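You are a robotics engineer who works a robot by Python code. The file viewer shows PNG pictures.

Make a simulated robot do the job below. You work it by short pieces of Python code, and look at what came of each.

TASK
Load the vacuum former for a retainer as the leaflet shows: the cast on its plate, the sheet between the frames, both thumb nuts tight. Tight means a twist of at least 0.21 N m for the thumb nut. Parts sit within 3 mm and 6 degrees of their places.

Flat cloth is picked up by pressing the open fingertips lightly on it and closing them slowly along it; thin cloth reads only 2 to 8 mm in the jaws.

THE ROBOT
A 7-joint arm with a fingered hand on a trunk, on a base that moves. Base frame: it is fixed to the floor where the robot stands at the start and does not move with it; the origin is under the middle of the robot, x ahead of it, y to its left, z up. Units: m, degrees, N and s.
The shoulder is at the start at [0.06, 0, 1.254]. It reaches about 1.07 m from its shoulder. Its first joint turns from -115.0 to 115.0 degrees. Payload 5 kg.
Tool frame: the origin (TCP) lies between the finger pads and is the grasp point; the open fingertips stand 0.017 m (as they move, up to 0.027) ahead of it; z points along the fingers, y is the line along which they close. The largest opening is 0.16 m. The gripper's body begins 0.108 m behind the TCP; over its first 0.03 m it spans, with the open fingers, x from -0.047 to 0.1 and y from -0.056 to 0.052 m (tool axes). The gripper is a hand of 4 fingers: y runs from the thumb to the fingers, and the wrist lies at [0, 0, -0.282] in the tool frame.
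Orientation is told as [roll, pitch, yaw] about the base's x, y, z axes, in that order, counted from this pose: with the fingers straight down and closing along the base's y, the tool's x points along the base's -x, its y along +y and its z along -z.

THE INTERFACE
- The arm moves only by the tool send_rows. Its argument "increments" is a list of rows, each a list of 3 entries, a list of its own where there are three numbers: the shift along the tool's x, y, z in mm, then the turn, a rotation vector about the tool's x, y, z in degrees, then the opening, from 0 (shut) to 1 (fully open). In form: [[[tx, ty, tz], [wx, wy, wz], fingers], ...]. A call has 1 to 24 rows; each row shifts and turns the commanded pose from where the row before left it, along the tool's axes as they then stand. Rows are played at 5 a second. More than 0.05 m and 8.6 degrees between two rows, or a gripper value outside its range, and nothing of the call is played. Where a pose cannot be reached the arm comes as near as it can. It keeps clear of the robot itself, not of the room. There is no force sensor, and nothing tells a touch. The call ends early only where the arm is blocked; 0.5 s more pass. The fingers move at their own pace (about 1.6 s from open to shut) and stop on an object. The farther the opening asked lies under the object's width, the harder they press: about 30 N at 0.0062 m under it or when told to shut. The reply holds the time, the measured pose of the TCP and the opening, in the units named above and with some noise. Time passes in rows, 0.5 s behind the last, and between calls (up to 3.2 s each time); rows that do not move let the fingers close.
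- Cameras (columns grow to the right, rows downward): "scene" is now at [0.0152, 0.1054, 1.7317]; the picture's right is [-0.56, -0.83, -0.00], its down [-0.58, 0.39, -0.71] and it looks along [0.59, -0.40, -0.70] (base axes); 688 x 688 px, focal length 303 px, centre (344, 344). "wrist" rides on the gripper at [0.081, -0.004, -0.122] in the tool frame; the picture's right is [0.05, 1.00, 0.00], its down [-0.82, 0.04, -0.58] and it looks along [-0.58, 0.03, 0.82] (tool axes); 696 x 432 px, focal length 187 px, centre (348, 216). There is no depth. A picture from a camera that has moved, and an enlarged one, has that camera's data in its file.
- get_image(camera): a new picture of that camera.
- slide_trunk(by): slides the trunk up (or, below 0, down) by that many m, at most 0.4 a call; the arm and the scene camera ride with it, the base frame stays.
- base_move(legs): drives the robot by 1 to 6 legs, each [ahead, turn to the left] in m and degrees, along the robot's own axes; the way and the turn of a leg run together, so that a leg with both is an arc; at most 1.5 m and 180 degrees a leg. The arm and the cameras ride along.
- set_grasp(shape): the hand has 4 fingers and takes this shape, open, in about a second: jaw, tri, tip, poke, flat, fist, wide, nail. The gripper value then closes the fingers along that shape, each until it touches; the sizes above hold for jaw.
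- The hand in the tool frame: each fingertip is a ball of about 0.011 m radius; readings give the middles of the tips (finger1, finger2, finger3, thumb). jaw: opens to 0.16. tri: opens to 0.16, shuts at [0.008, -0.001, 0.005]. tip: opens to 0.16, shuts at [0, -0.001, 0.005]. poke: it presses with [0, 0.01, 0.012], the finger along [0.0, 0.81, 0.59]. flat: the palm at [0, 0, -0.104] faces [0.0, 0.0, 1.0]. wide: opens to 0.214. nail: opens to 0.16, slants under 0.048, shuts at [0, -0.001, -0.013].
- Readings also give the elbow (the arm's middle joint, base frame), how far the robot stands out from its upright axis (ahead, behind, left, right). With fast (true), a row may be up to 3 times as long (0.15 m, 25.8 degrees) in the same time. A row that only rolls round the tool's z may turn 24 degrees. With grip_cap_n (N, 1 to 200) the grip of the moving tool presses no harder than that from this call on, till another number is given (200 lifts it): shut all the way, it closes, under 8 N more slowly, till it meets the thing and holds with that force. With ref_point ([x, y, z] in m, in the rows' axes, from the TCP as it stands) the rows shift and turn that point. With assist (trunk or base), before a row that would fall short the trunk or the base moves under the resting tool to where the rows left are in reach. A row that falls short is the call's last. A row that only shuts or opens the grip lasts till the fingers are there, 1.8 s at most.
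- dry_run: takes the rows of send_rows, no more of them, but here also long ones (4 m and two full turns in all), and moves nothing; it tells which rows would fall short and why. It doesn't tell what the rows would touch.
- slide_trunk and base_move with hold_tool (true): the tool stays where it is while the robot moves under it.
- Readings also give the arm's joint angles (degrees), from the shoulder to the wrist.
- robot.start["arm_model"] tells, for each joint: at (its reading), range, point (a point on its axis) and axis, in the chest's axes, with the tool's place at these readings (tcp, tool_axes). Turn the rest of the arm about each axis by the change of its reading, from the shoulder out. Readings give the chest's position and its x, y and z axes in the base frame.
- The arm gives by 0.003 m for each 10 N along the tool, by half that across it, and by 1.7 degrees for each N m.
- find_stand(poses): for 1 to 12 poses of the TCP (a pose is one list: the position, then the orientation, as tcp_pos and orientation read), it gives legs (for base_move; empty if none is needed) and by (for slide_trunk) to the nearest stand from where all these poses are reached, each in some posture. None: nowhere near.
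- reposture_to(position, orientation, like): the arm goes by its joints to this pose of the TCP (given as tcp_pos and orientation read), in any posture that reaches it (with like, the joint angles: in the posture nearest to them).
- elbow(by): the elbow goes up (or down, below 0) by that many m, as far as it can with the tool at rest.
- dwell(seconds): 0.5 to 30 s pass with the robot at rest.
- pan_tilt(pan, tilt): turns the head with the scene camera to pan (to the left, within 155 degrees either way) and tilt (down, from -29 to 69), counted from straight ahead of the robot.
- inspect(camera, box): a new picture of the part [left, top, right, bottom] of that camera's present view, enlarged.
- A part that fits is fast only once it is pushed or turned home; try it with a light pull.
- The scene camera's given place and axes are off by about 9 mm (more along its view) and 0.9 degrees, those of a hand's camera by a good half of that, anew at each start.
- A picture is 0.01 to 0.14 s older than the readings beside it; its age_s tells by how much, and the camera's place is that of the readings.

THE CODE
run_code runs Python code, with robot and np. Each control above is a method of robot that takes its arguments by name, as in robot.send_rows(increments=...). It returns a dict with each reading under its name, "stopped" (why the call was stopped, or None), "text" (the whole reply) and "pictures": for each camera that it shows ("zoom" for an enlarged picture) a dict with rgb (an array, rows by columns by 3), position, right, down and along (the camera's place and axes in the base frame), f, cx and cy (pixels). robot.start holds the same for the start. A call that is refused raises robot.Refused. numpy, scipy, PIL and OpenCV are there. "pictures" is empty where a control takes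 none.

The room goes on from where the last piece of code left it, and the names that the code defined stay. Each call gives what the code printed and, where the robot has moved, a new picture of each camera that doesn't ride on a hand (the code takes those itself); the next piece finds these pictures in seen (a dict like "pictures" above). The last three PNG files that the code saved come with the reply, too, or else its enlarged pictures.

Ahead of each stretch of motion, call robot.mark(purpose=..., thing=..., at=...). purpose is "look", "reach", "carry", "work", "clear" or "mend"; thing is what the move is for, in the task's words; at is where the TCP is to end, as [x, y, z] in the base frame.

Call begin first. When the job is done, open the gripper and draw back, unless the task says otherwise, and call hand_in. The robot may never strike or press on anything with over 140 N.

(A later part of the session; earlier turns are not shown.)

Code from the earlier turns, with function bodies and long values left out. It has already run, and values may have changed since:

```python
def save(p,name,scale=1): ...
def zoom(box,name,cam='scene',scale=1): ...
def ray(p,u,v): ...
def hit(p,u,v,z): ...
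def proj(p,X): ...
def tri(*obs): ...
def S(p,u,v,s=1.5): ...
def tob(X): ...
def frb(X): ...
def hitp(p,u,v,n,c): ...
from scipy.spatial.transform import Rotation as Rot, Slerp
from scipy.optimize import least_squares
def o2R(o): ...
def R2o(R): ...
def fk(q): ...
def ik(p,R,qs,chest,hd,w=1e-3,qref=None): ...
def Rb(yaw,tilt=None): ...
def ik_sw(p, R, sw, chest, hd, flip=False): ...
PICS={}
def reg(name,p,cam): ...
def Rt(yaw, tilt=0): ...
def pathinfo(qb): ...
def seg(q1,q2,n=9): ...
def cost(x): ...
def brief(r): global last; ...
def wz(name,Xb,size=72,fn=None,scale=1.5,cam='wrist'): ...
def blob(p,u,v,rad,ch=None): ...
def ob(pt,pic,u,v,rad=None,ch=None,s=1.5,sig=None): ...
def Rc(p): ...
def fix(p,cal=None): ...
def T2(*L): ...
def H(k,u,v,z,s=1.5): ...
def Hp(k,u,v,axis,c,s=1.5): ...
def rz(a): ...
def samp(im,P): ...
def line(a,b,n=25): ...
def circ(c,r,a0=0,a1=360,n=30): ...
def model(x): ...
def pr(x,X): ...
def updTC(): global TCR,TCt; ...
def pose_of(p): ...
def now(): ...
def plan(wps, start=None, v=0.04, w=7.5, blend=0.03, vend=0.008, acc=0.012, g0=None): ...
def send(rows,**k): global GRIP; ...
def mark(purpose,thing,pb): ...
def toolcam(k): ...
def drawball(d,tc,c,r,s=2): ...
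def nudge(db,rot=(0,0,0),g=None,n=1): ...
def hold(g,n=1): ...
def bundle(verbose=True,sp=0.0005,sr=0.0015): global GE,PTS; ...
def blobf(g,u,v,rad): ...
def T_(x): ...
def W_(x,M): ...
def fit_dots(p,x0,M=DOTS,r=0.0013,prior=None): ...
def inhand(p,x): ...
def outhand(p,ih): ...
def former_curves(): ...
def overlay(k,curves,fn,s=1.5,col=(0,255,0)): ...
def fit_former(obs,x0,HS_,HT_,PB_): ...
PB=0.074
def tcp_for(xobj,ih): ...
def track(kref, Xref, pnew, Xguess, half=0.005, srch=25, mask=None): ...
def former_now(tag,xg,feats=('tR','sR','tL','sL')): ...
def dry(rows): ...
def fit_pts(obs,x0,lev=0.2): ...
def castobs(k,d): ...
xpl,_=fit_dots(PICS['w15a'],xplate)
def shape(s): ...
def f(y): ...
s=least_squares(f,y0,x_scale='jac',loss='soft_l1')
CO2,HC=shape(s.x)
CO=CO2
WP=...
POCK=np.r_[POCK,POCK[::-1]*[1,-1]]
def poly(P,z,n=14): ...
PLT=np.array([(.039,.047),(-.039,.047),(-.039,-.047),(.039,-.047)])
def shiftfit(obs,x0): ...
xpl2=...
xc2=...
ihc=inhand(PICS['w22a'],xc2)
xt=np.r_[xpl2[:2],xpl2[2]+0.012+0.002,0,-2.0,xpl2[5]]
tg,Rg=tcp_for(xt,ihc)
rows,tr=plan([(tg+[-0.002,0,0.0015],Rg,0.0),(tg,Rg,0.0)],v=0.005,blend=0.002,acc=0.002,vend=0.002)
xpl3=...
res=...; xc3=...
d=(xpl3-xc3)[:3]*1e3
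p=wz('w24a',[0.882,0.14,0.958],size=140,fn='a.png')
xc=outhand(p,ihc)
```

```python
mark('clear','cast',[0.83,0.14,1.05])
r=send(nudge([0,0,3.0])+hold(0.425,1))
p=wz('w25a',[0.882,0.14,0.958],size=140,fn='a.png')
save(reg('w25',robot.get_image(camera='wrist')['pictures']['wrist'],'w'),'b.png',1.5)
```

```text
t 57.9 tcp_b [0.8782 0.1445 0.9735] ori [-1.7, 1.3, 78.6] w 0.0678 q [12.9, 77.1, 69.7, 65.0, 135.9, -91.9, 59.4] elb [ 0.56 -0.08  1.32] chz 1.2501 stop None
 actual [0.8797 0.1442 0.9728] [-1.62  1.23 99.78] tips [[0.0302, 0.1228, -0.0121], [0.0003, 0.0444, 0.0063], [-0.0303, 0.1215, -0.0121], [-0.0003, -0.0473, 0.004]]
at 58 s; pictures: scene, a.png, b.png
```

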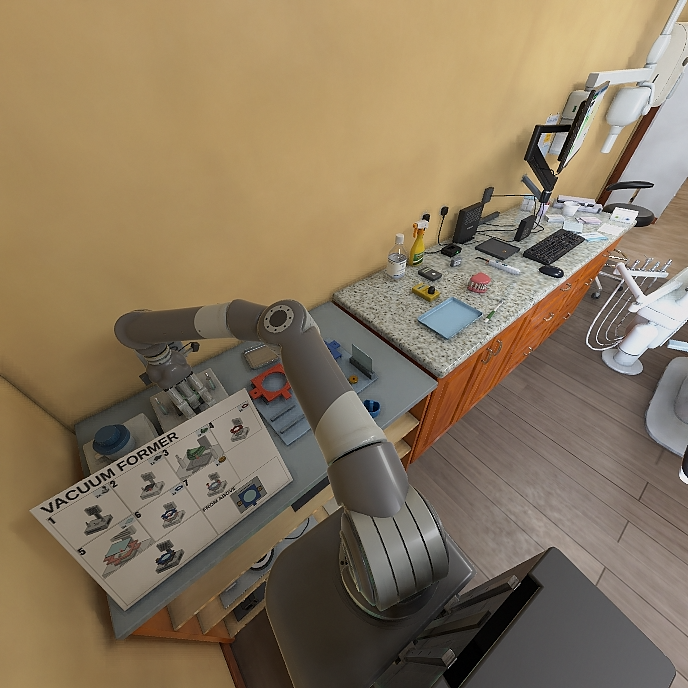

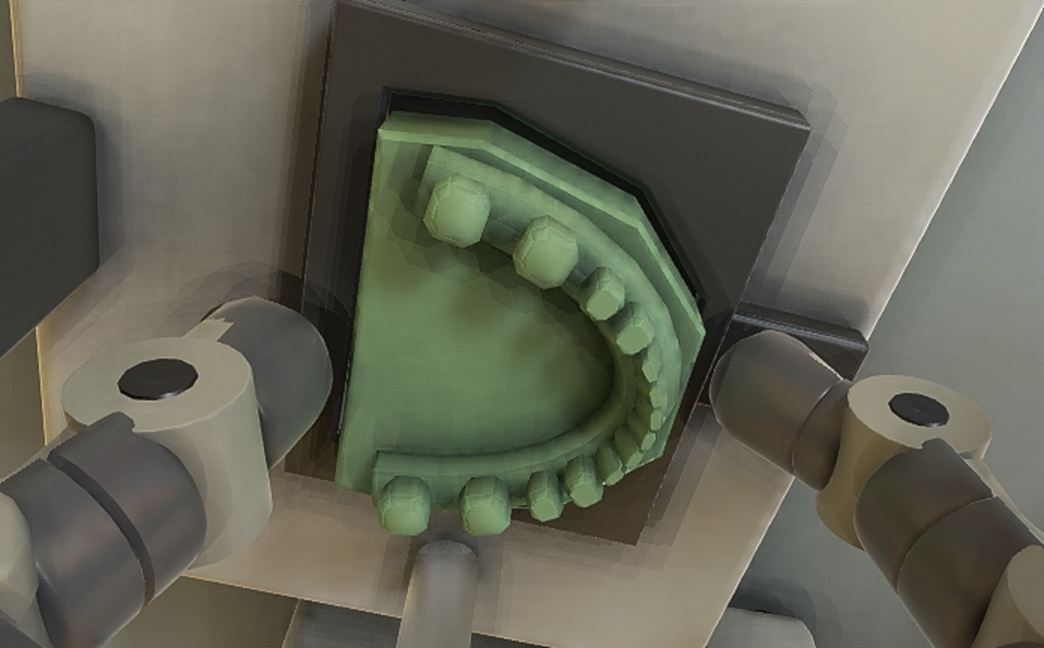

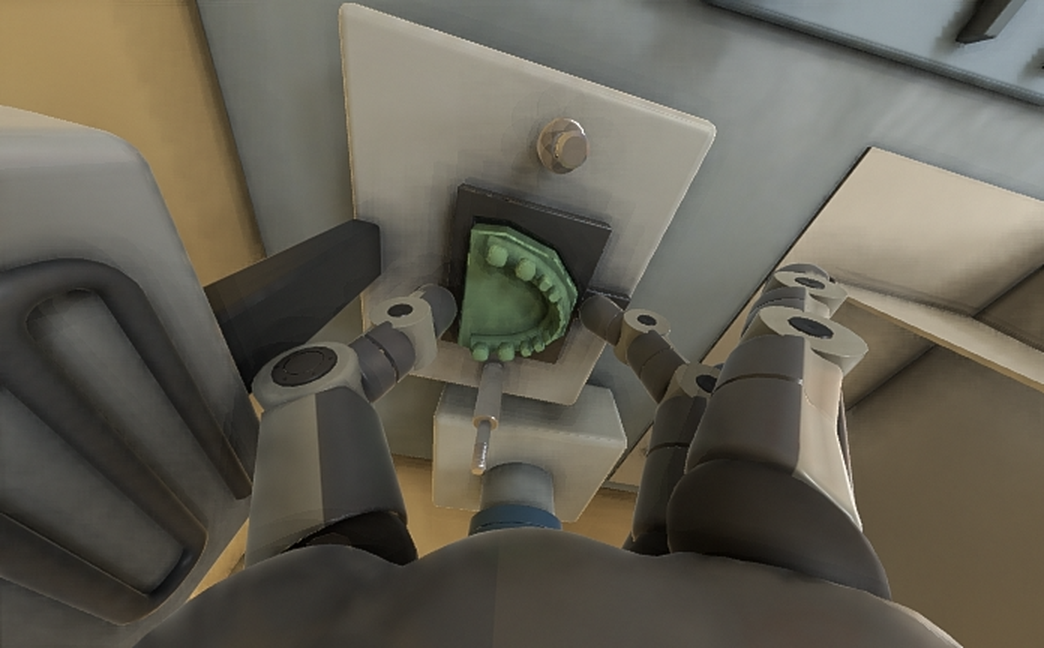

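```python
xpl3,res=shiftfit([((*POCK[7],.012),'w25a',385,87),((*POCK[6],.012),'w25a',497,103),((*POCK[5],.012),'w25a',644,184),((*PLT[2],.012),'w25a',809,128),((*PLT[1],.012),'w25a',635,545),((*PLT[0],.012),'w25a',285,471)],xpl2);print(xpl3,res)
xc4,res=fit_pts(castobs('w25a',{'7t':(379,129),'7b':(388,113),'6t':(487,146),'6b':(493,121),'5t':(641,228),'5b':(636,197),'4t':(704,331),'3t':(664,451),'0t':(336,485)}),xc,lev=10);print(xc4,res,(xc4-xpl3)[:3]*1e3)
wz('w25b',[0.882,0.11,0.958],size=72,fn='a.png')
wz('w25c',[0.882,0.175,0.958],size=72,fn='b.png')
wz('s25',[0.875,0.14,0.96],size=60,fn='c.png',cam='scene')
```

```text
[ 0.8834  0.1414  0.94    0.1023 -0.0152 -1.0245] [-2.5 -1.4 -0.4 -0.2  2.4  1.6  0.6  0.6  0.1 -0.3 -0.   0.4  0.4 -0.1
  0.3 -2.3]
[ 0.8828  0.1415  0.9526  1.2164 -1.2953  0.3902] [ 0.1  3.5  2.9 -1.3 -0.5 -1.4 -1.8 -0.6  0.9 -1.7 -1.4 -0.6  1.3  1.
 -1.6  0.9 -0.1  0.2  0.1 -0.1] [-0.5245  0.1065 12.6294]
at 58 s; pictures: a.png, b.png, c.png
```

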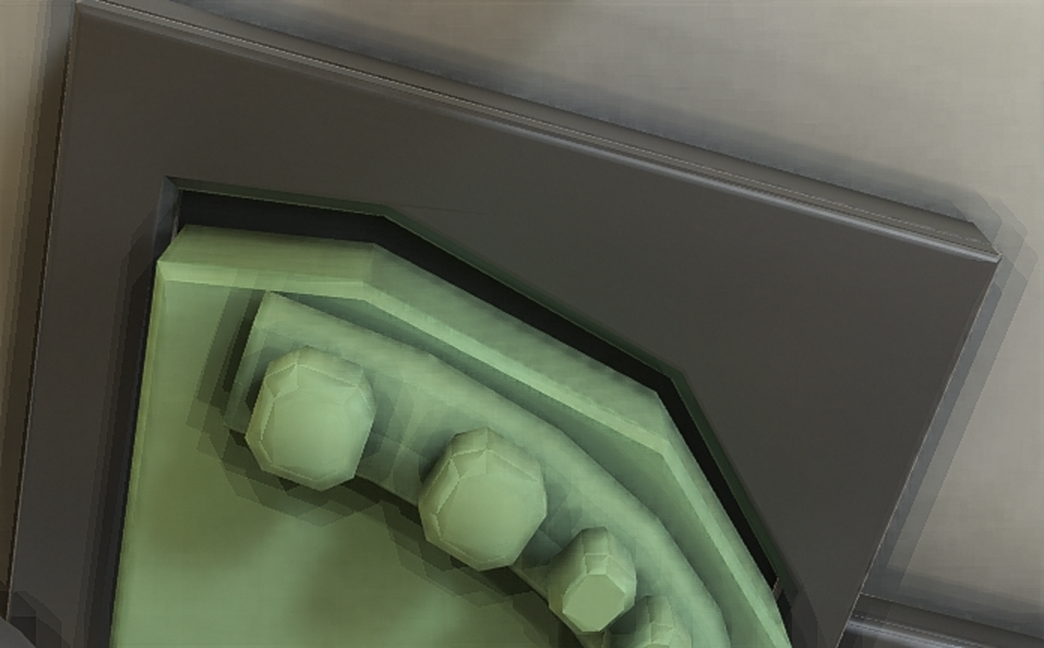

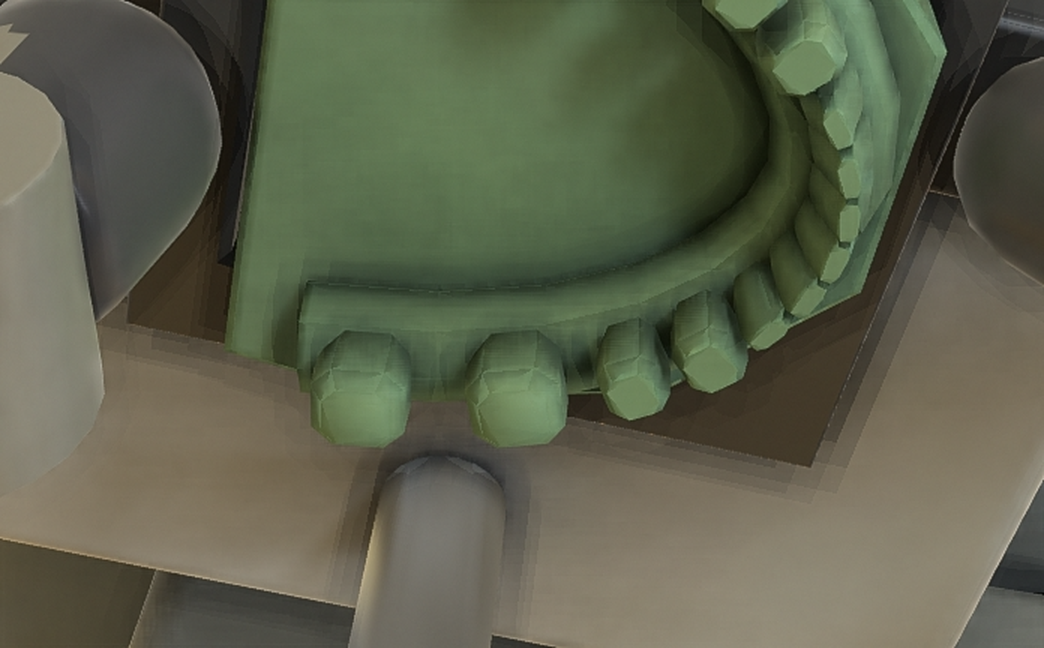

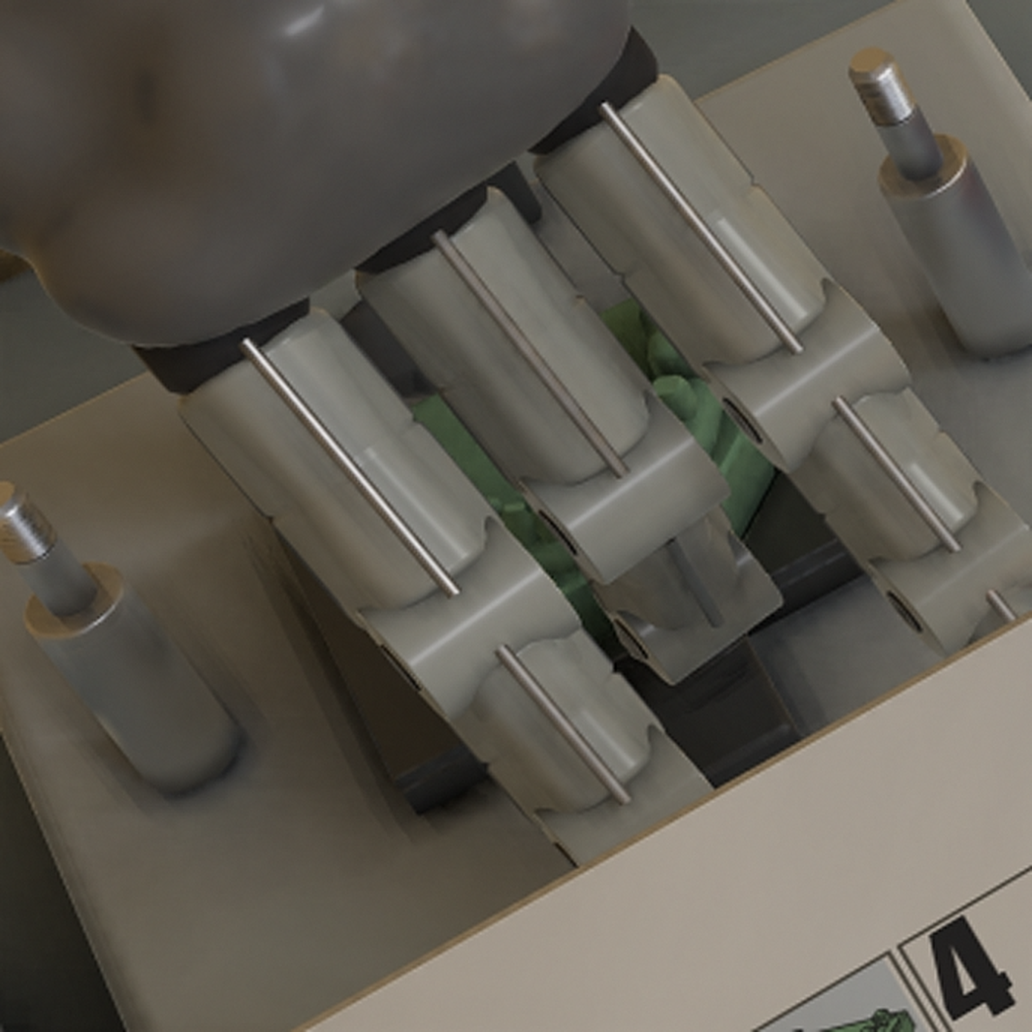

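```python
PO=s.x[10:].reshape(-1,6)
TO={'n3':[(2,'w19a',591,264),(1,'w16b',622,227),(0,'w3b',446,578),(0,'A2',712.7,472.5)],'n4':[(2,'w19a',617,297),(1,'w16b',655,253),(0,'w3b',410,573),(0,'A2',702,458.8)],'f3':[(2,'w19a',523,445),(1,'w16b',593,407),(0,'w3b',339,362),(0,'A2',751.5,387.5)],'f4':[(2,'w19a',562,434),(1,'w16b',629,388),(0,'w3b',326,409),(0,'A2',732,393.8)]}
TE={}
for n,L in TO.items():
    t_=least_squares(lambda m:np.concatenate([proj(fix(PICS[k]),W_(PO[i],m))-np.array([u,v])/1.5 for i,k,u,v in L]),[0,0,0.027],x_scale=1e-3);TE[n]=t_.x;print(n,t_.x,t_.fun.round(1))
for a in '34':
    m=(TE['n'+a]*[1,-1,1]+TE['f'+a])/2;TE['f'+a]=m;TE['n'+a]=m*[1,-1,1]
xpl3,res=fit_pts([((*POCK[7],.012),'w25b',165,176),((*POCK[6],.012),'w25b',388,205),((*POCK[5],.012),'w25b',680,370),((*PLT[2],.012),'w25b',997,262),((*PLT[3],.012),'w25b',76,5),((*PLT[1],.012),'w25c',811,466),((*PLT[0],.012),'w25c',127,323),((*POCK[0],.012),'w25c',219,262)],xpl3,lev=0.05);print(xpl3,res)
HC0=HC;HC=0.013
oc=castobs('w25b',{'7b':(186,226),'6b':(375,243),'5b':(657,392),'7t':(157,262),'6t':(369,284),'5t':(669,441)})+castobs('w25c',{'4t':(946,52),'3t':(862,293),'0t':(226,351)})+[(TE['n3'],'w25b',593,603),(TE['n4'],'w25c',805,68),(TE['f3'],'w25c',629,398),(TE['f4'],'w25c',713,370)]
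xc4,res=fit_pts(oc,xc4,lev=10);print(xc4,res,(xc4-xpl3)[:3]*1e3)
```

```text
n3 [-0.0103 -0.0196  0.0279] [-0.6 -0.1  0.7  0.5  0.3 -0.3 -0.6  1.1]
n4 [-0.0161 -0.0152  0.0283] [-0.9 -0.6  1.3  0.8  0.7 -0.6 -0.7  0.9]
f3 [-0.0103  0.0198  0.0283] [ 0.8  0.3 -0.9  0.2  0.1 -0.5 -1.6  1.5]
f4 [-0.0162  0.0153  0.028 ] [-0.3 -1.   0.8  1.3  0.5 -0.8 -1.3  1.4]
[ 0.8833  0.1413  0.9402  0.0148  0.0058 -1.0953] [-1.1 -2.3 -0.1  1.7  1.3  0.8  0.9 -1.7  0.4  2.3 -0.9 -0.7  0.8 -0.6
 -1.7  0.1  0.3  0.1]
[0.8826 0.1417 0.9537 2.8073 0.3278 0.5469] [ 0.2  0.1  0.6  0.9 -1.   1.7  1.6 -0.6 -2.7 -2.2 -0.9  0.3  0.2 -0.7
 -0.5 -2.6  0.3 -2.   0.9  0.   0.3 -0.4  2.9  2.2 -1.9  3.   0.3  0. ] [-0.6859  0.4044 13.5305]
at 58 s; pictures: none, as the robot has not moved
```

```python
mark('mend','cast',[0.880,0.1418,0.9735])
r=send(nudge([0,0,1.0])+hold(0.0,3),grip_cap_n=8)
p=wz('w26a',[0.882,0.11,0.958],size=72,fn='a.png')
r=send(nudge([0.4,-2.6,0],rot=(0,0,-1.6),n=3))
p=wz('w27a',[0.882,0.11,0.958],size=72,fn='b.png');p=wz('w27b',[0.882,0.175,0.958],size=72,fn='c.png')
```

```text
t 60.0 tcp_b [0.8785 0.1443 0.9743] ori [-1.7, 1.3, 78.5] w 0.0547 q [12.9, 77.0, 69.7, 65.0, 136.0, -92.0, 59.4] elb [ 0.55 -0.08  1.32] chz 1.2508 stop None
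 actual [0.8801 0.1442 0.9735] [-1.66  1.37 99.74] tips [[0.0299, 0.1016, 0.002], [0.0006, 0.0366, 0.0063], [-0.0297, 0.1018, 0.0022], [-0.0005, -0.0412, 0.0041]]
t 61.1 tcp_b [0.8781 0.1414 0.9738] ori [-2.0, 1.3, 77.2] w 0.0538 q [13.1, 76.8, 69.4, 65.1, 136.2, -91.6, 60.4] elb [ 0.55 -0.08  1.32] chz 1.2508 stop None
 actual [0.8799 0.1419 0.9738] [-1.98  1.24 98.38] tips [[0.0296, 0.1008, 0.0025], [0.0004, 0.0355, 0.0062], [-0.0301, 0.0944, 0.0037], [0.0003, -0.04, 0.0035]]
at 61 s; pictures: scene, a.png, b.png, c.png
```

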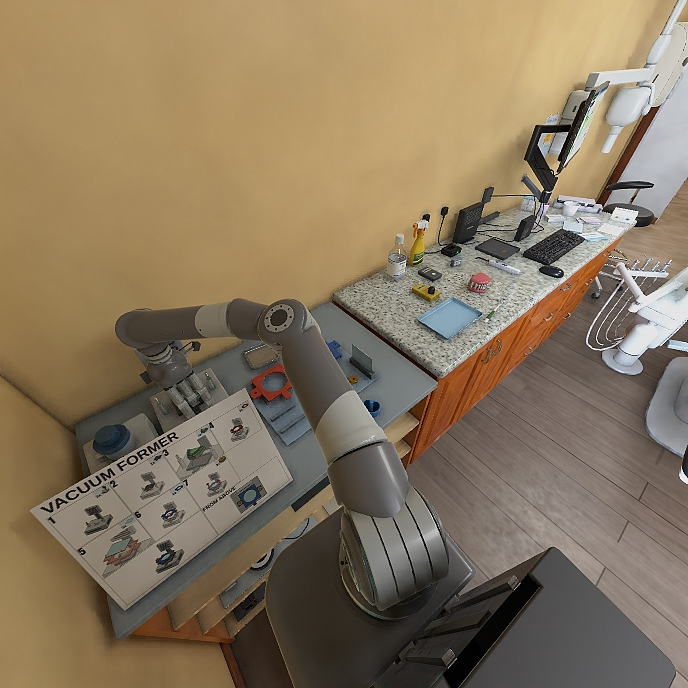

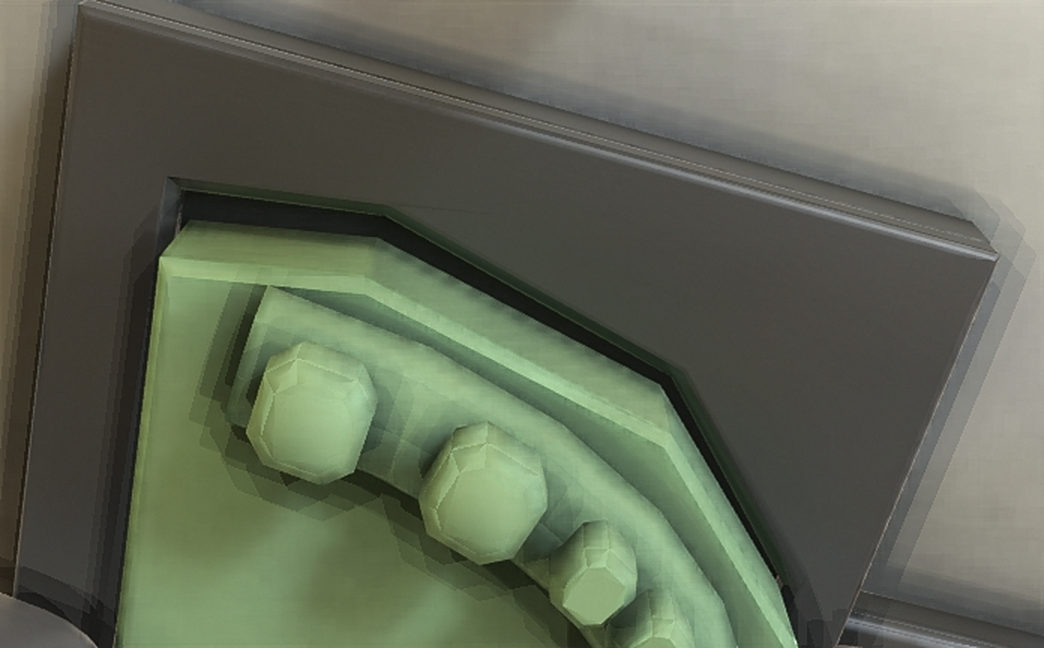

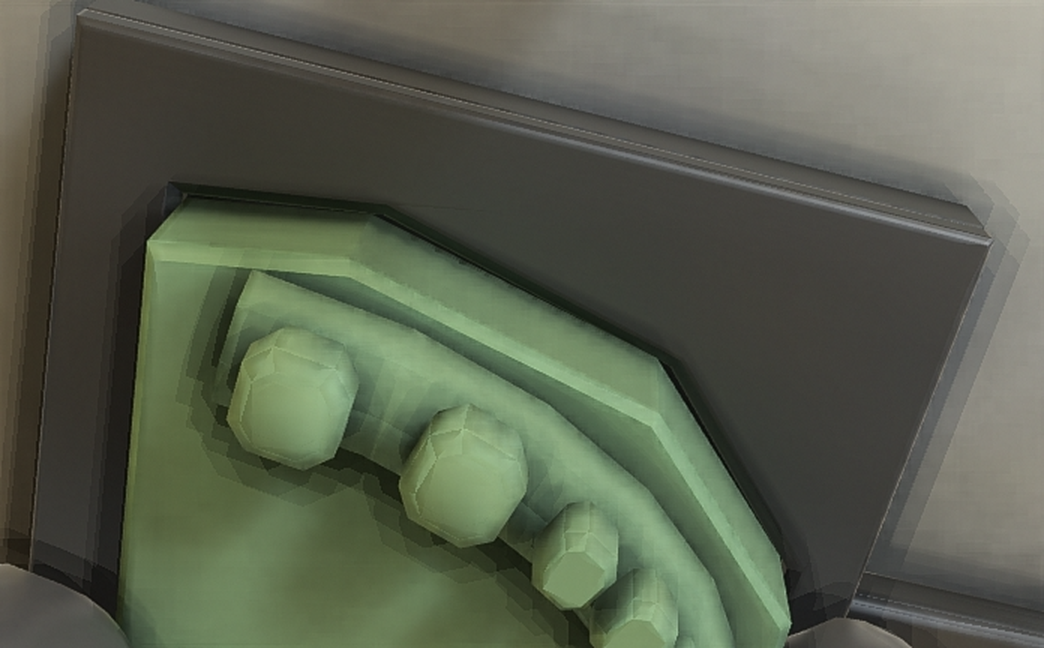

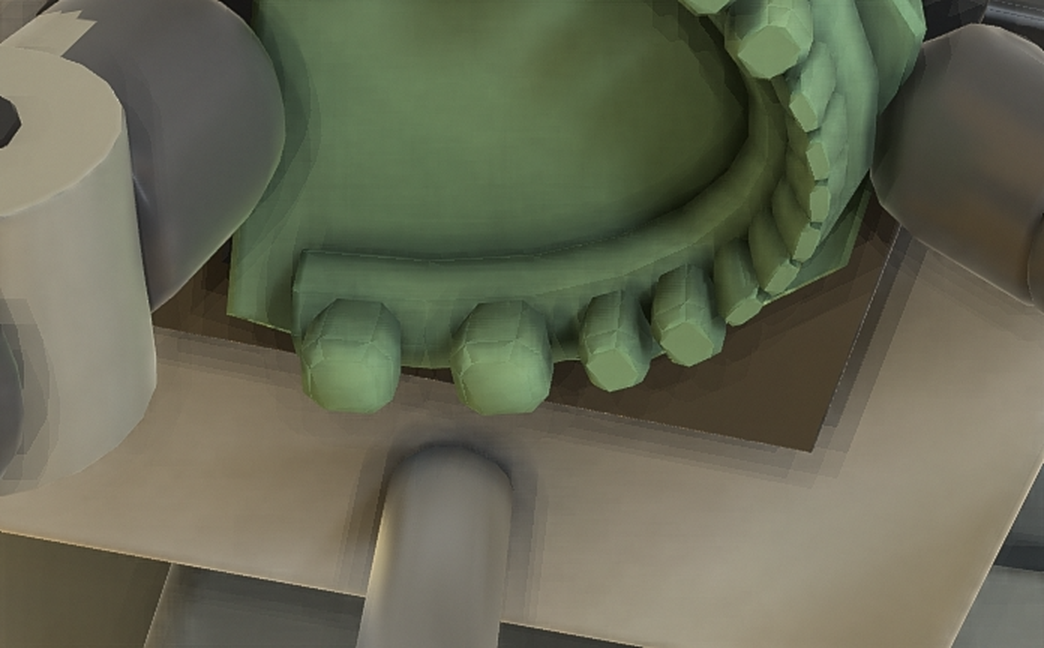

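```python
mark('clear','cast',[0.83,0.14,1.05])
r=send(hold(0.425,1))
p=wz('w28a',[0.882,0.11,0.958],size=72,fn='b.png');p=wz('w28b',[0.882,0.175,0.958],size=72,fn='c.png')
```

```text
t 62.6 tcp_b [0.8788 0.1416 0.9731] ori [-1.9, 1.3, 77.2] w 0.0683 q [13.1, 76.8, 69.4, 65.1, 136.2, -91.6, 60.4] elb [ 0.55 -0.08  1.32] chz 1.2508 stop None
 actual [0.8795 0.1412 0.9737] [-1.76  1.27 98.35] tips [[0.0296, 0.1185, -0.0087], [0.0007, 0.0449, 0.0059], [-0.0301, 0.124, -0.014], [-0.0003, -0.0476, 0.0049]]
at 63 s; pictures: scene, b.png, c.png
```

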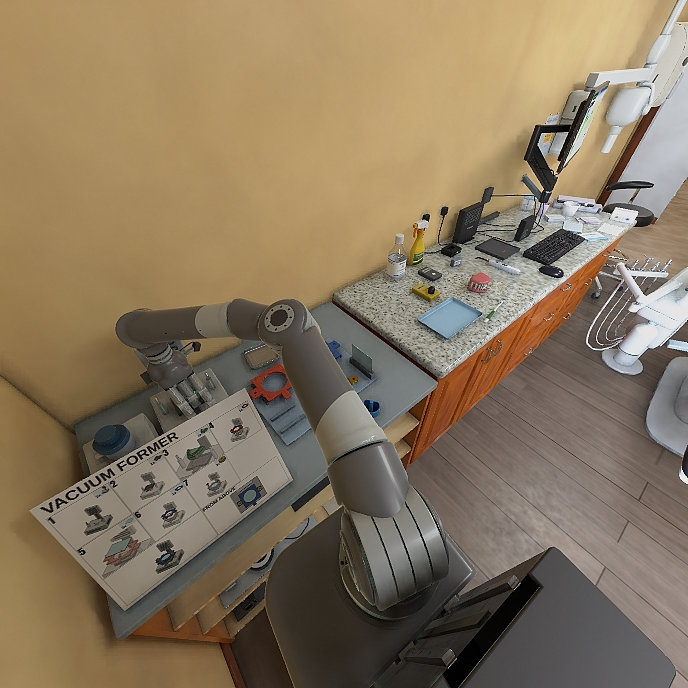

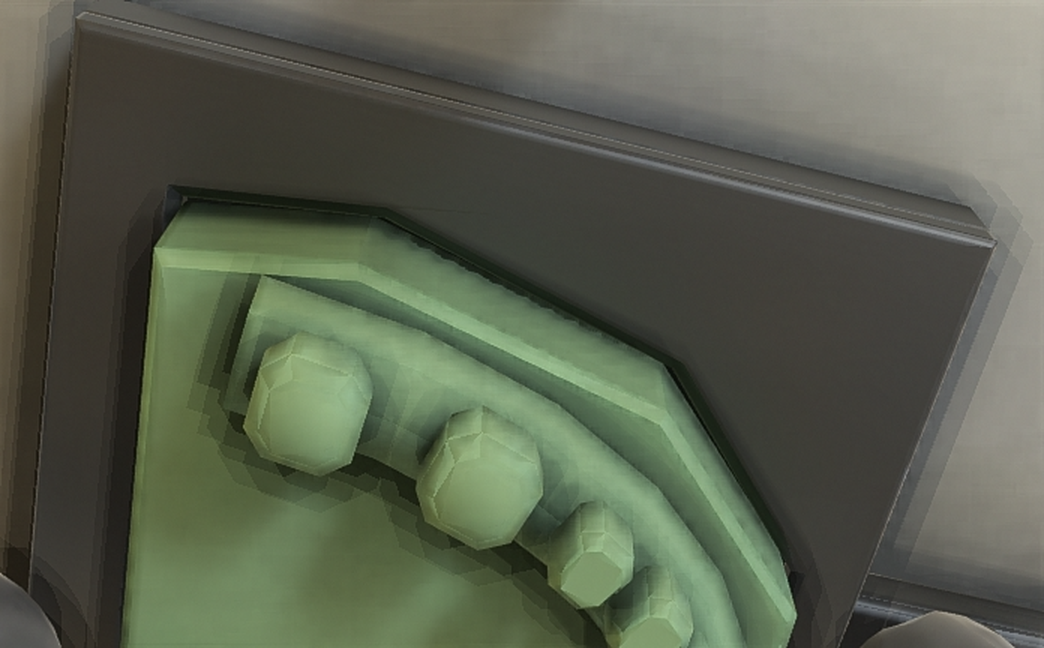

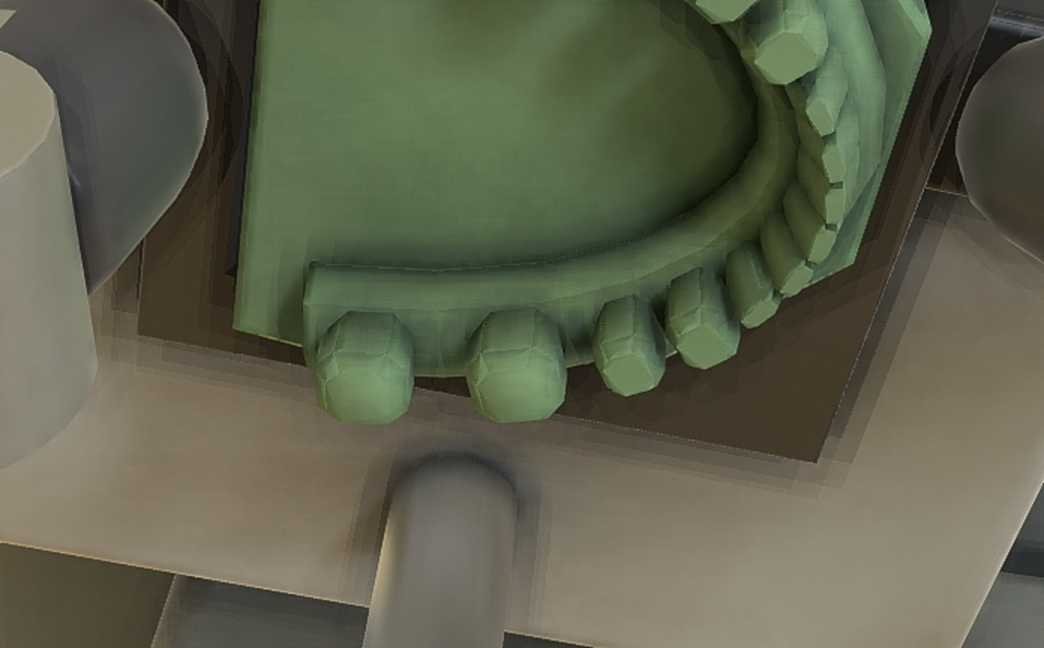

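```python
POCK*=0.99;PLT*=0.992
xpl3,res=fit_pts([((*POCK[7],.012),'w28a',168,186),((*POCK[6],.012),'w28a',388,208),((*POCK[5],.012),'w28a',680,363),((*PLT[2],.012),'w28a',993,247),((*PLT[3],.012),'w28a',75,18),((*PLT[1],.012),'w28b',817,462),((*PLT[0],.012),'w28b',137,333),((*POCK[0],.012),'w28b',224,274)],xpl3,lev=0.05);print(xpl3,res)
oc=castobs('w28a',{'7t':(155,247),'6t':(360,263),'5t':(664,410)})+castobs('w28b',{'4t':(930,33),'3t':(853,263),'0t':(233,328)})+[(TE['n3'],'w28a',590,580),(TE['n4'],'w28b',786,57),(TE['f3'],'w28b',629,373),(TE['f4'],'w28b',705,345)]
xc4,res=fit_pts(oc,xc4,lev=10);print(xc4,res,(xc4-xpl3)[:3]*1e3,(xc4-xpl3)[3:])
# red frame geometry
rc=(PTS['redL']+PTS['redR'])/2;ry=np.degrees(np.arctan2(*(PTS['redR']-PTS['redL'])[:2]*[1,-1]));print(rc,ry)
def L(P): return ((np.array(P)-rc)@rz(ry)).round(4)
print('corner top',L(T2(('w16d',497,18),('A2',277,509),('w3c',696,609))[0]),'bottom',L(T2(('w16d',447,14),('A2',279,522))[0]))
print('ear top',L(T2(('w16d',833,5),('A2',146,487))[0]),L(T2(('w16d',908,149),('A2',97,431))[0]),'ear bottom',L(T2(('w16d',779,2),('A2',150,499))[0]))
print('recess',L(T2(('w16d',473,93),('A2',276,487))[0]),L(T2(('w16d',725,429),('A2',142,321))[0]),L(T2(('A2',367,184),('w3c',358,340),('w2b',237,338))[0]),L(T2(('A2',514,337),('w3c',627,352),('w2b',441,361))[0]))
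print('tab',L(T2(('A2',435,485),('w3a',107,168),('w2b',562,540))[0]),L(T2(('A2',479,456),('w3a',88,30),('w2b',555,481))[0]))
print('hole front',[L(H('w3c',*q,0.911)) for q in[(640,500),(625,445),(560,385),(500,368),(630,550)]])
overlay('w16d',[frb(circ((0,0,z_),0.043,n=90)@rz(ry).T+rc) for z_ in(0,-0.008)],'a.png')
```

```text
[ 0.8832  0.1406  0.9421  0.0004  0.0044 -1.0839] [-1.1 -3.1 -0.3  1.3  1.6 -0.3  0.6 -1.3  0.7  3.3 -1.5  0.2  0.2  0.4
 -0.6 -0.6  0.   0.1]
[ 0.8832  0.1398  0.9521  0.4054 -0.132   0.5885] [ 1.3  0.7 -0.1 -0.6 -0.   0.7 -0.6 -2.8 -0.5 -2.5  1.2 -0.9  1.  -1.1
 -0.3 -0.2 -0.4  2.9 -1.8  3.8  0.  -0. ] [-0.0366 -0.8706 10.0202] [ 0.405  -0.1364  1.6724]
[ 0.8014 -0.1073  0.9106] 1.3126960008373838
corner top [-0.0601  0.0587  0.003 ] bottom [-0.0584  0.0588 -0.0074]
ear top [-0.0179  0.0886  0.0001] [ 0.0182  0.089  -0.0009] ear bottom [-0.0177  0.0887 -0.0071]
recess [-0.0489  0.053  -0.001 ] [0.0504 0.0511 0.0023] [ 0.0515 -0.0513  0.0014] [-0.0508 -0.051   0.0005]
tab [-0.0877  0.0099  0.0001] [-0.0871 -0.0102 -0.0021]
hole front [array([-0.0431,  0.0075,  0.0004]), array([-0.042 , -0.0156,  0.0004]), array([-0.0213, -0.0378,  0.0004]), array([ 0.0006, -0.043 ,  0.0004]), array([-0.0332,  0.0312,  0.0004])]
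at 63 s; pictures: a.png
```

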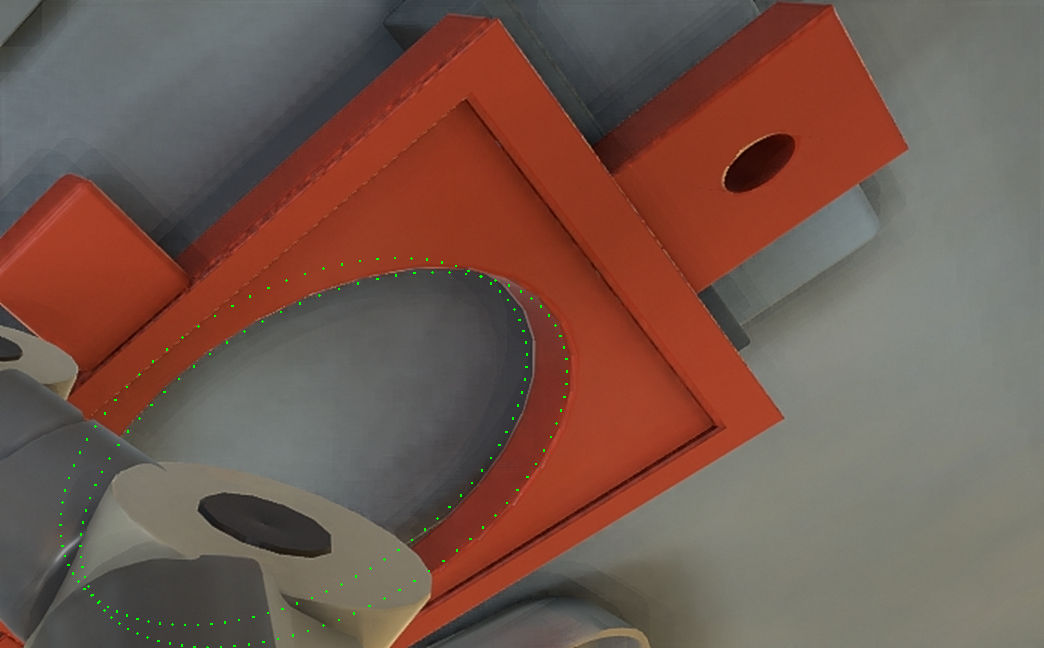

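```python
print('rails',H('w16',648,192,0.9),H('w16',815,8,0.9),H('s21',571,772,0.9),H('s21',553,766,0.9),H('s21',643,864,0.9),H('s21',661,878,0.9))
def Rx(a): return Rot.from_euler('x',a,degrees=True).as_matrix()
t,R=now();tb=tob(t)
rows,tr=plan([(tb+[-0.0015,0,0.008],R@Rx(6),0.425),(tb+[-0.012,0,0.028],R@Rx(7),0.425),([0.83,0.125,1.055],Rb(94)@Rx(3),0.41)],v=0.025,w=4,blend=0.005,acc=0.008,vend=0.018);print(tr);send(rows)
xr=np.r_[rc,0,0,ry]
Rg=Rb(90+ry)@Rx(-2);pg=tob(W_(xr,(-0.0648,0,0)));pg[2]=0.9125
mark('reach','red frame',pg)
rows,tr=plan([([0.82,-0.04,1.055],Rb(92),0.38),([0.76,-0.10,1.0],Rg,0.36),(pg+[0,0,0.04],Rg,0.35),(pg+[0,0,0.028],Rg,0.35)],v=0.04,blend=0.025,acc=0.014,vend=0.006);print(len(rows));r=send(rows)
save(reg('w29',robot.get_image(camera='wrist')['pictures']['wrist'],'w'),'a.png',1.5)
wz('s29',[0.875,0.14,0.96],size=70,fn='b.png',cam='scene')
```

```text
rails [ 0.6815 -0.1121  0.9   ] [ 0.6825 -0.0241  0.9   ] [ 0.6837 -0.1144  0.9   ] [ 0.6902 -0.1109  0.9   ] [ 0.6347 -0.1121  0.9   ] [ 0.6259 -0.1137  0.9   ]
[[0.8792 0.1412 0.9753]
 [0.8786 0.1412 0.9785]
 [0.8745 0.1412 0.9885]
 [0.8627 0.1391 1.0085]
 [0.85   0.1336 1.0267]
 [0.8395 0.1291 1.0416]
 [0.83   0.125  1.055 ]]
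t 64.6 tcp_b [0.8286 0.1254 1.0561] ori [-2.9, -0.3, 72.9] w 0.067 q [22.6, 66.8, 73.5, 80.2, 141.6, -91.6, 69.0] elb [ 0.52 -0.13  1.4 ] chz 1.2522 stop None
 actual [0.829  0.1252 1.055 ] [-2.92 -0.23 94.06] tips [[0.0303, 0.122, -0.0114], [0.0007, 0.0449, 0.0059], [-0.0298, 0.1248, -0.0153], [0.0002, -0.0459, 0.0026]]
13
t 67.7 tcp_b [ 0.7358 -0.1098  0.9421] ori [1.9, 0.1, 70.2] w 0.0565 q [51.2, 73.5, 70.7, 96.9, 130.4, -84.5, 56.8] elb [ 0.41 -0.29  1.35] chz 1.2528 stop None
 actual [ 0.7381 -0.1098  0.942 ] [ 1.81  0.06 91.42] tips [[0.0301, 0.1198, -0.0091], [0.0, 0.0391, 0.0061], [-0.0307, 0.122, -0.0118], [0.0003, -0.0416, 0.0035]]
at 68 s; pictures: scene, a.png, b.png
```

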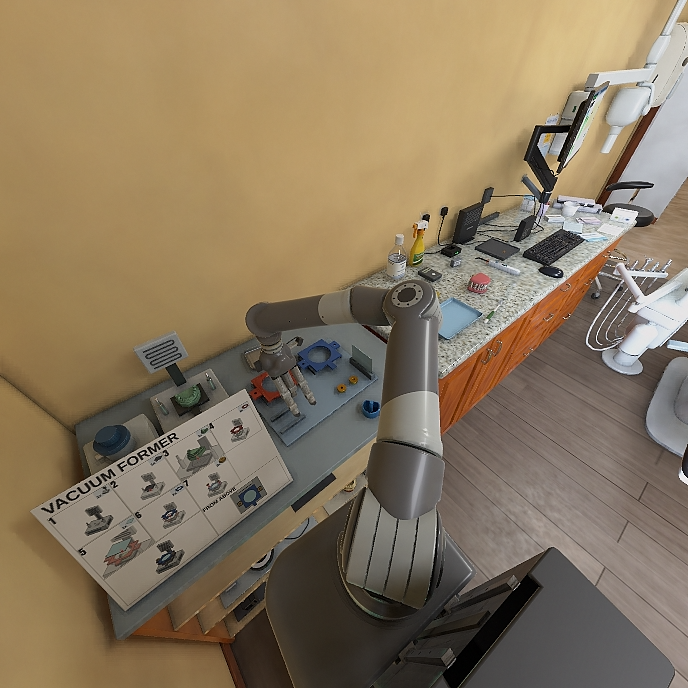

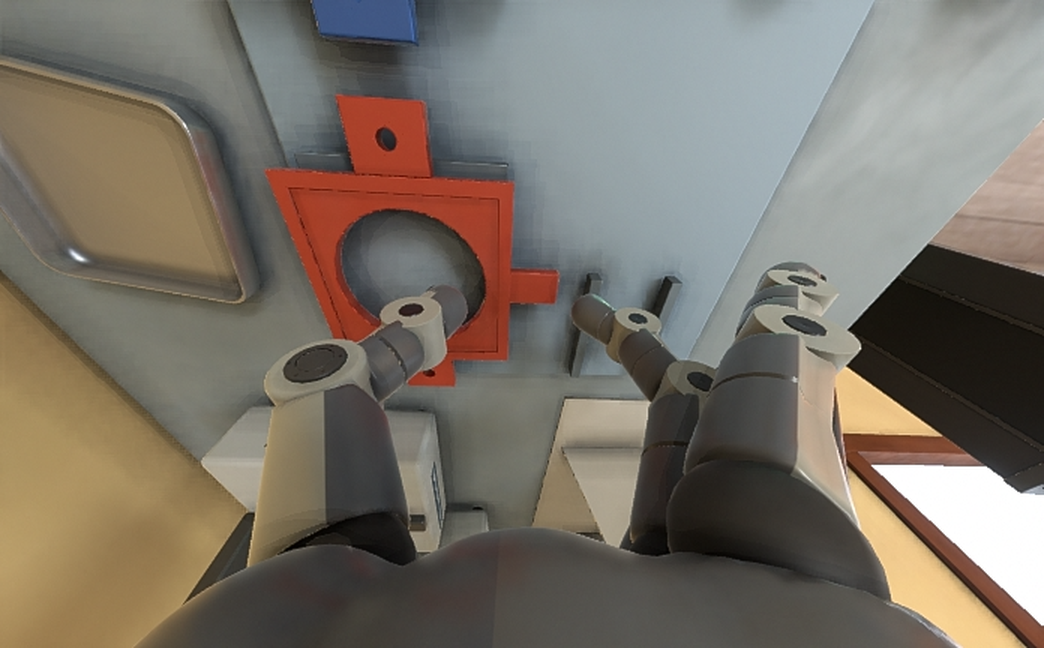

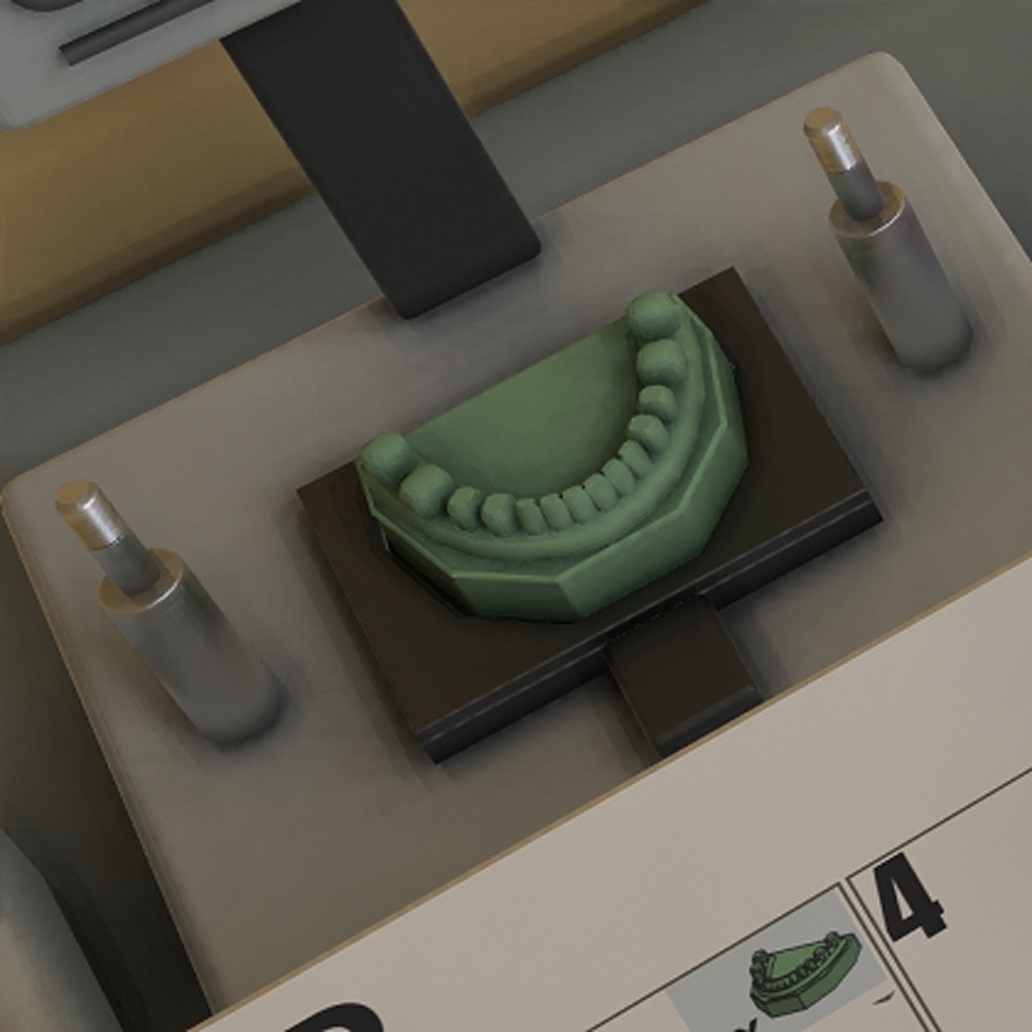

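```python
print(H('w29',386,139,0.9106),PTS['redR'],H('w29',430,372,0.9106),PTS['redL'])
wz('w29a',PTS['redR']+[0,0.01,0],size=150);wz('w29b',PTS['redL']+[-0.02,0,0],size=72)
pg=tob(W_(xr,(-0.0643,0,0)));pg[2]=0.9125
rows,tr=plan([(pg+[0,0,0.014],Rg,0.325),(pg,Rg,0.325)],v=0.01,blend=0.004,acc=0.004,vend=0.003);r=send(rows)
wz('w30a',rc+[-0.01,-0.055,0],size=190,fn='a.png');wz('w30b',rc+[-0.05,0.03,0],size=130,fn='b.png')
```

```text
[ 0.8034 -0.1821  0.9106] [ 0.8031 -0.1812  0.9106] [ 0.7995 -0.0347  0.9106] [ 0.7997 -0.0334  0.9106]
t 69.2 tcp_b [ 0.7361 -0.1068  0.9122] ori [2.0, 0.1, 70.2] w 0.0521 q [50.5, 76.4, 69.1, 96.6, 126.8, -82.7, 57.1] elb [ 0.42 -0.29  1.33] chz 1.2542 stop None
 actual [ 0.7377 -0.1068  0.9107] [ 1.81  0.18 91.48] tips [[0.0299, 0.1247, -0.0144], [0.0, 0.0353, 0.0055], [-0.0309, 0.1248, -0.0143], [0.0004, -0.0379, 0.0047]]
at 69 s; pictures: scene, a.png, b.png
```

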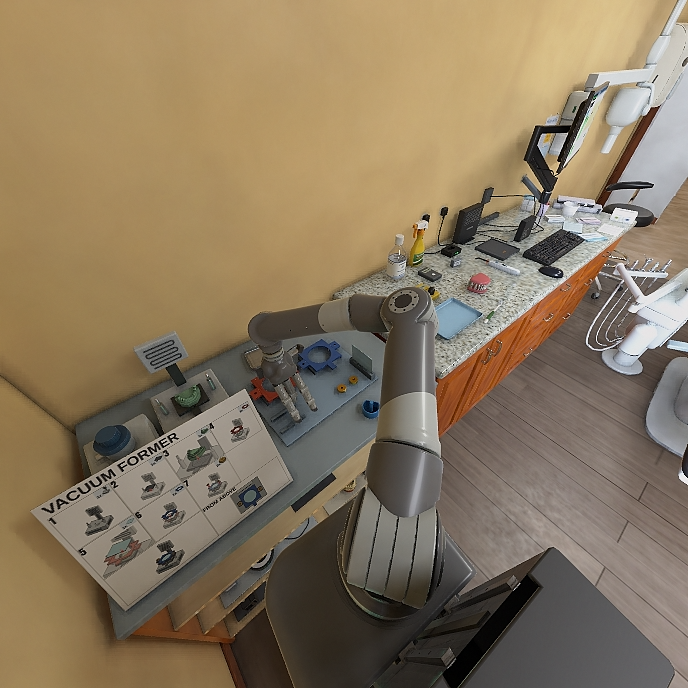

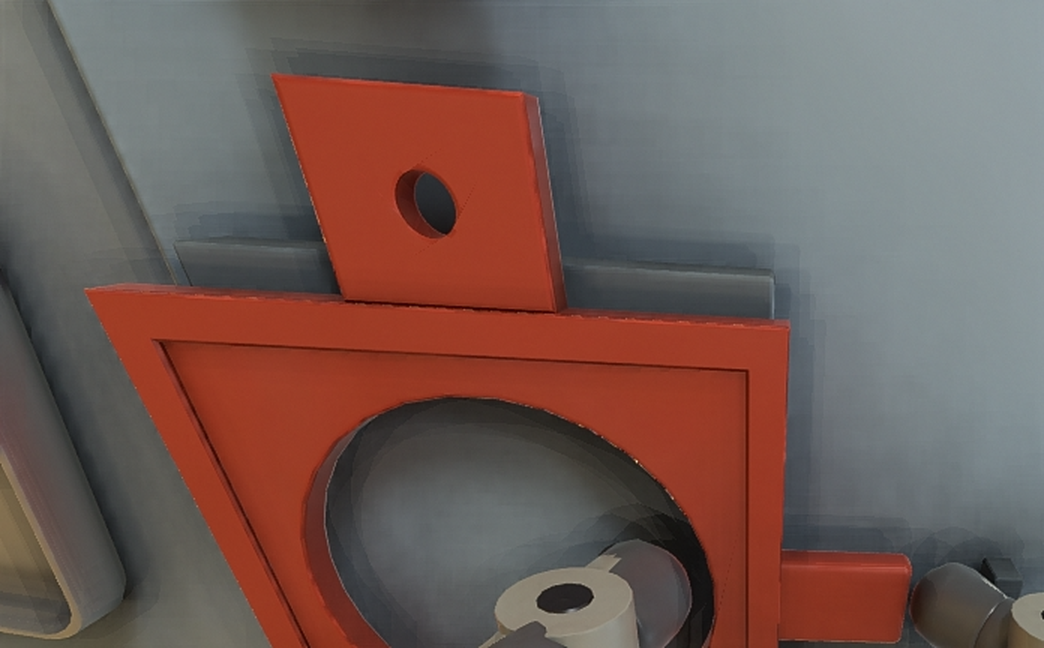

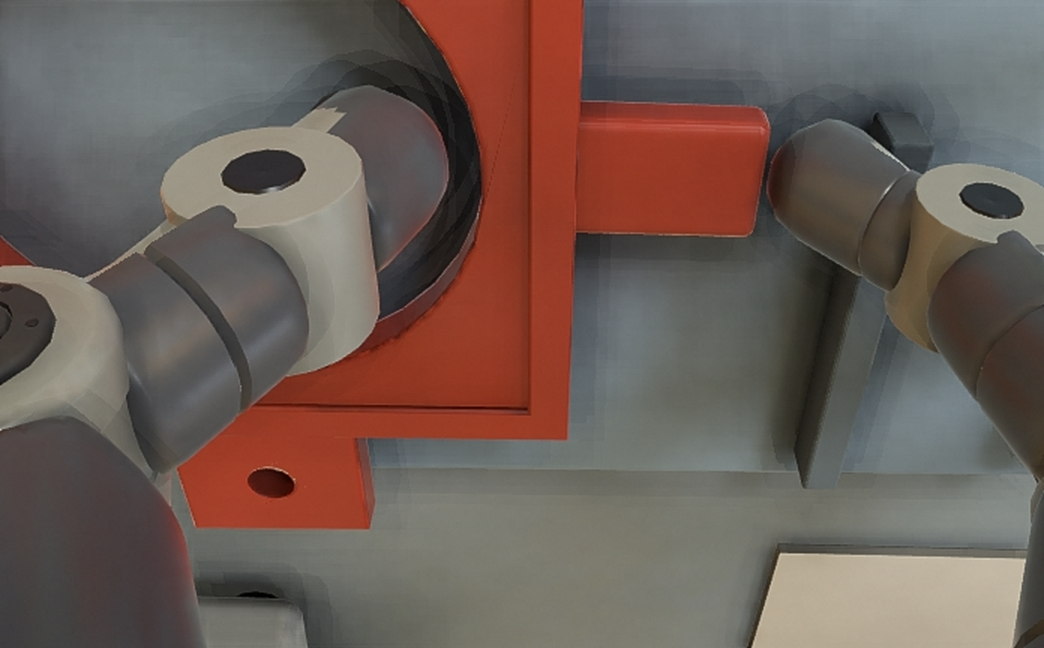

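```python
def mkref(holes,others,x0):
    x,res=fit_pts([((0,-PB,0),*holes[0]),((0,PB,0),*holes[1])],x0,lev=0.02);print('ref',x,res)
    Ro,to=T_(x);F=[dict(M=np.array((0,-PB,0.)),k=holes[0][0],half=0.007),dict(M=np.array((0,PB,0.)),k=holes[1][0],half=0.007)]
    for k,u,v,dz in others:
        F.append(dict(M=(H(k,u,v,x[2]+dz)-to)@Ro,k=k,half=0.005))
    for f_ in F: f_['X']=tob(W_(x,f_['M']))
    print(np.array([f_['M'] for f_ in F]).round(4).tolist());return x,F
def frame_now(F,pics,xg,lev=3,srch=30,verbose=True):
    obs=[]
    for f_ in F:
        Xg=tob(W_(xg,f_['M']));best=None
        for k in pics:
            c=proj(fix(PICS[k]),frb(Xg));h,w=PICS[k]['rgb'].shape[:2]
            if 20<c[0]<w-20 and 20<c[1]<h-20 and (best is None or PICS[k]['f']>PICS[best]['f']):best=k
        if best is None: continue
        uv,q=track(f_['k'],f_['X'],PICS[best],Xg,half=f_['half'],srch=srch)
        if q>0.6: obs.append((f_['M'],best,*uv))
        elif verbose: print('weak',f_['M'],q)
    x,res=fit_pts(obs,xg,lev=lev)
    if verbose: print('frame',x,len(obs),res)
    return x,obs
xr,FR=mkref([('w30a',426,202),('w30b',271,482)],[('w30a',152,340,.0013),('w30a',747,371,.0013),('w30b',530,412,.0013),('w30a',272,74,0),('w30a',523,92,0),('w30b',567,439,.0013),('w30a',86,289,.0013),('w30b',369,528,0)],xr)
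ihr=inhand(PICS['w30a'],xr)
r=send(nudge([-1.5,0,2.0])+hold(0.235,3),grip_cap_n=18)
wz('w31a',rc+[-0.01,-0.055,0],size=190,fn='a.png');wz('w31b',rc+[-0.05,0.03,0],size=130,fn='b.png')
x,o=frame_now(FR,['w31a','w31b'],xr);ihr=inhand(PICS['w31a'],x);print(ihr[0])
```

```text
ref [ 0.8018 -0.107   0.9096 -0.     -0.      1.2476] [ 0.  0. -0.  0. -0. -0.]
[[0.0, -0.074, 0.0], [0.0, 0.074, 0.0], [0.0519, -0.0511, 0.0013], [-0.0512, -0.0512, 0.0013], [-0.0516, 0.0513, 0.0013], [0.0177, -0.0884, -0.0], [-0.018, -0.0886, -0.0], [-0.0588, 0.0585, 0.0013], [0.0585, -0.0586, 0.0013], [-0.018, 0.0883, 0.0]]
t 71.1 tcp_b [ 0.7343 -0.1076  0.9135] ori [2.0, 0.1, 70.2] w 0.0395 q [50.7, 76.1, 69.2, 96.9, 127.0, -82.7, 57.1] elb [ 0.42 -0.29  1.33] chz 1.2543 stop None
 actual [ 0.7363 -0.1067  0.9131] [ 1.87  0.13 91.38] tips [[0.0295, 0.1011, 0.0017], [0.0002, 0.031, 0.0062], [-0.0307, 0.0995, 0.0019], [0.0005, -0.0327, 0.0046]]
frame [ 0.8018 -0.1064  0.9098  0.0239  0.114   1.1657] 10 [ 0.1 -0.   0.1 -0.2 -0.1 -0.1  0.1  0.  -0.  -0.   0.2  0.2 -0.2 -0.
  0.1  0.  -0.1  0.  -0.1  0.2  0.   0. ]
[ 0.0013 -0.0656  0.0012]
at 71 s; pictures: scene, a.png, b.png
```

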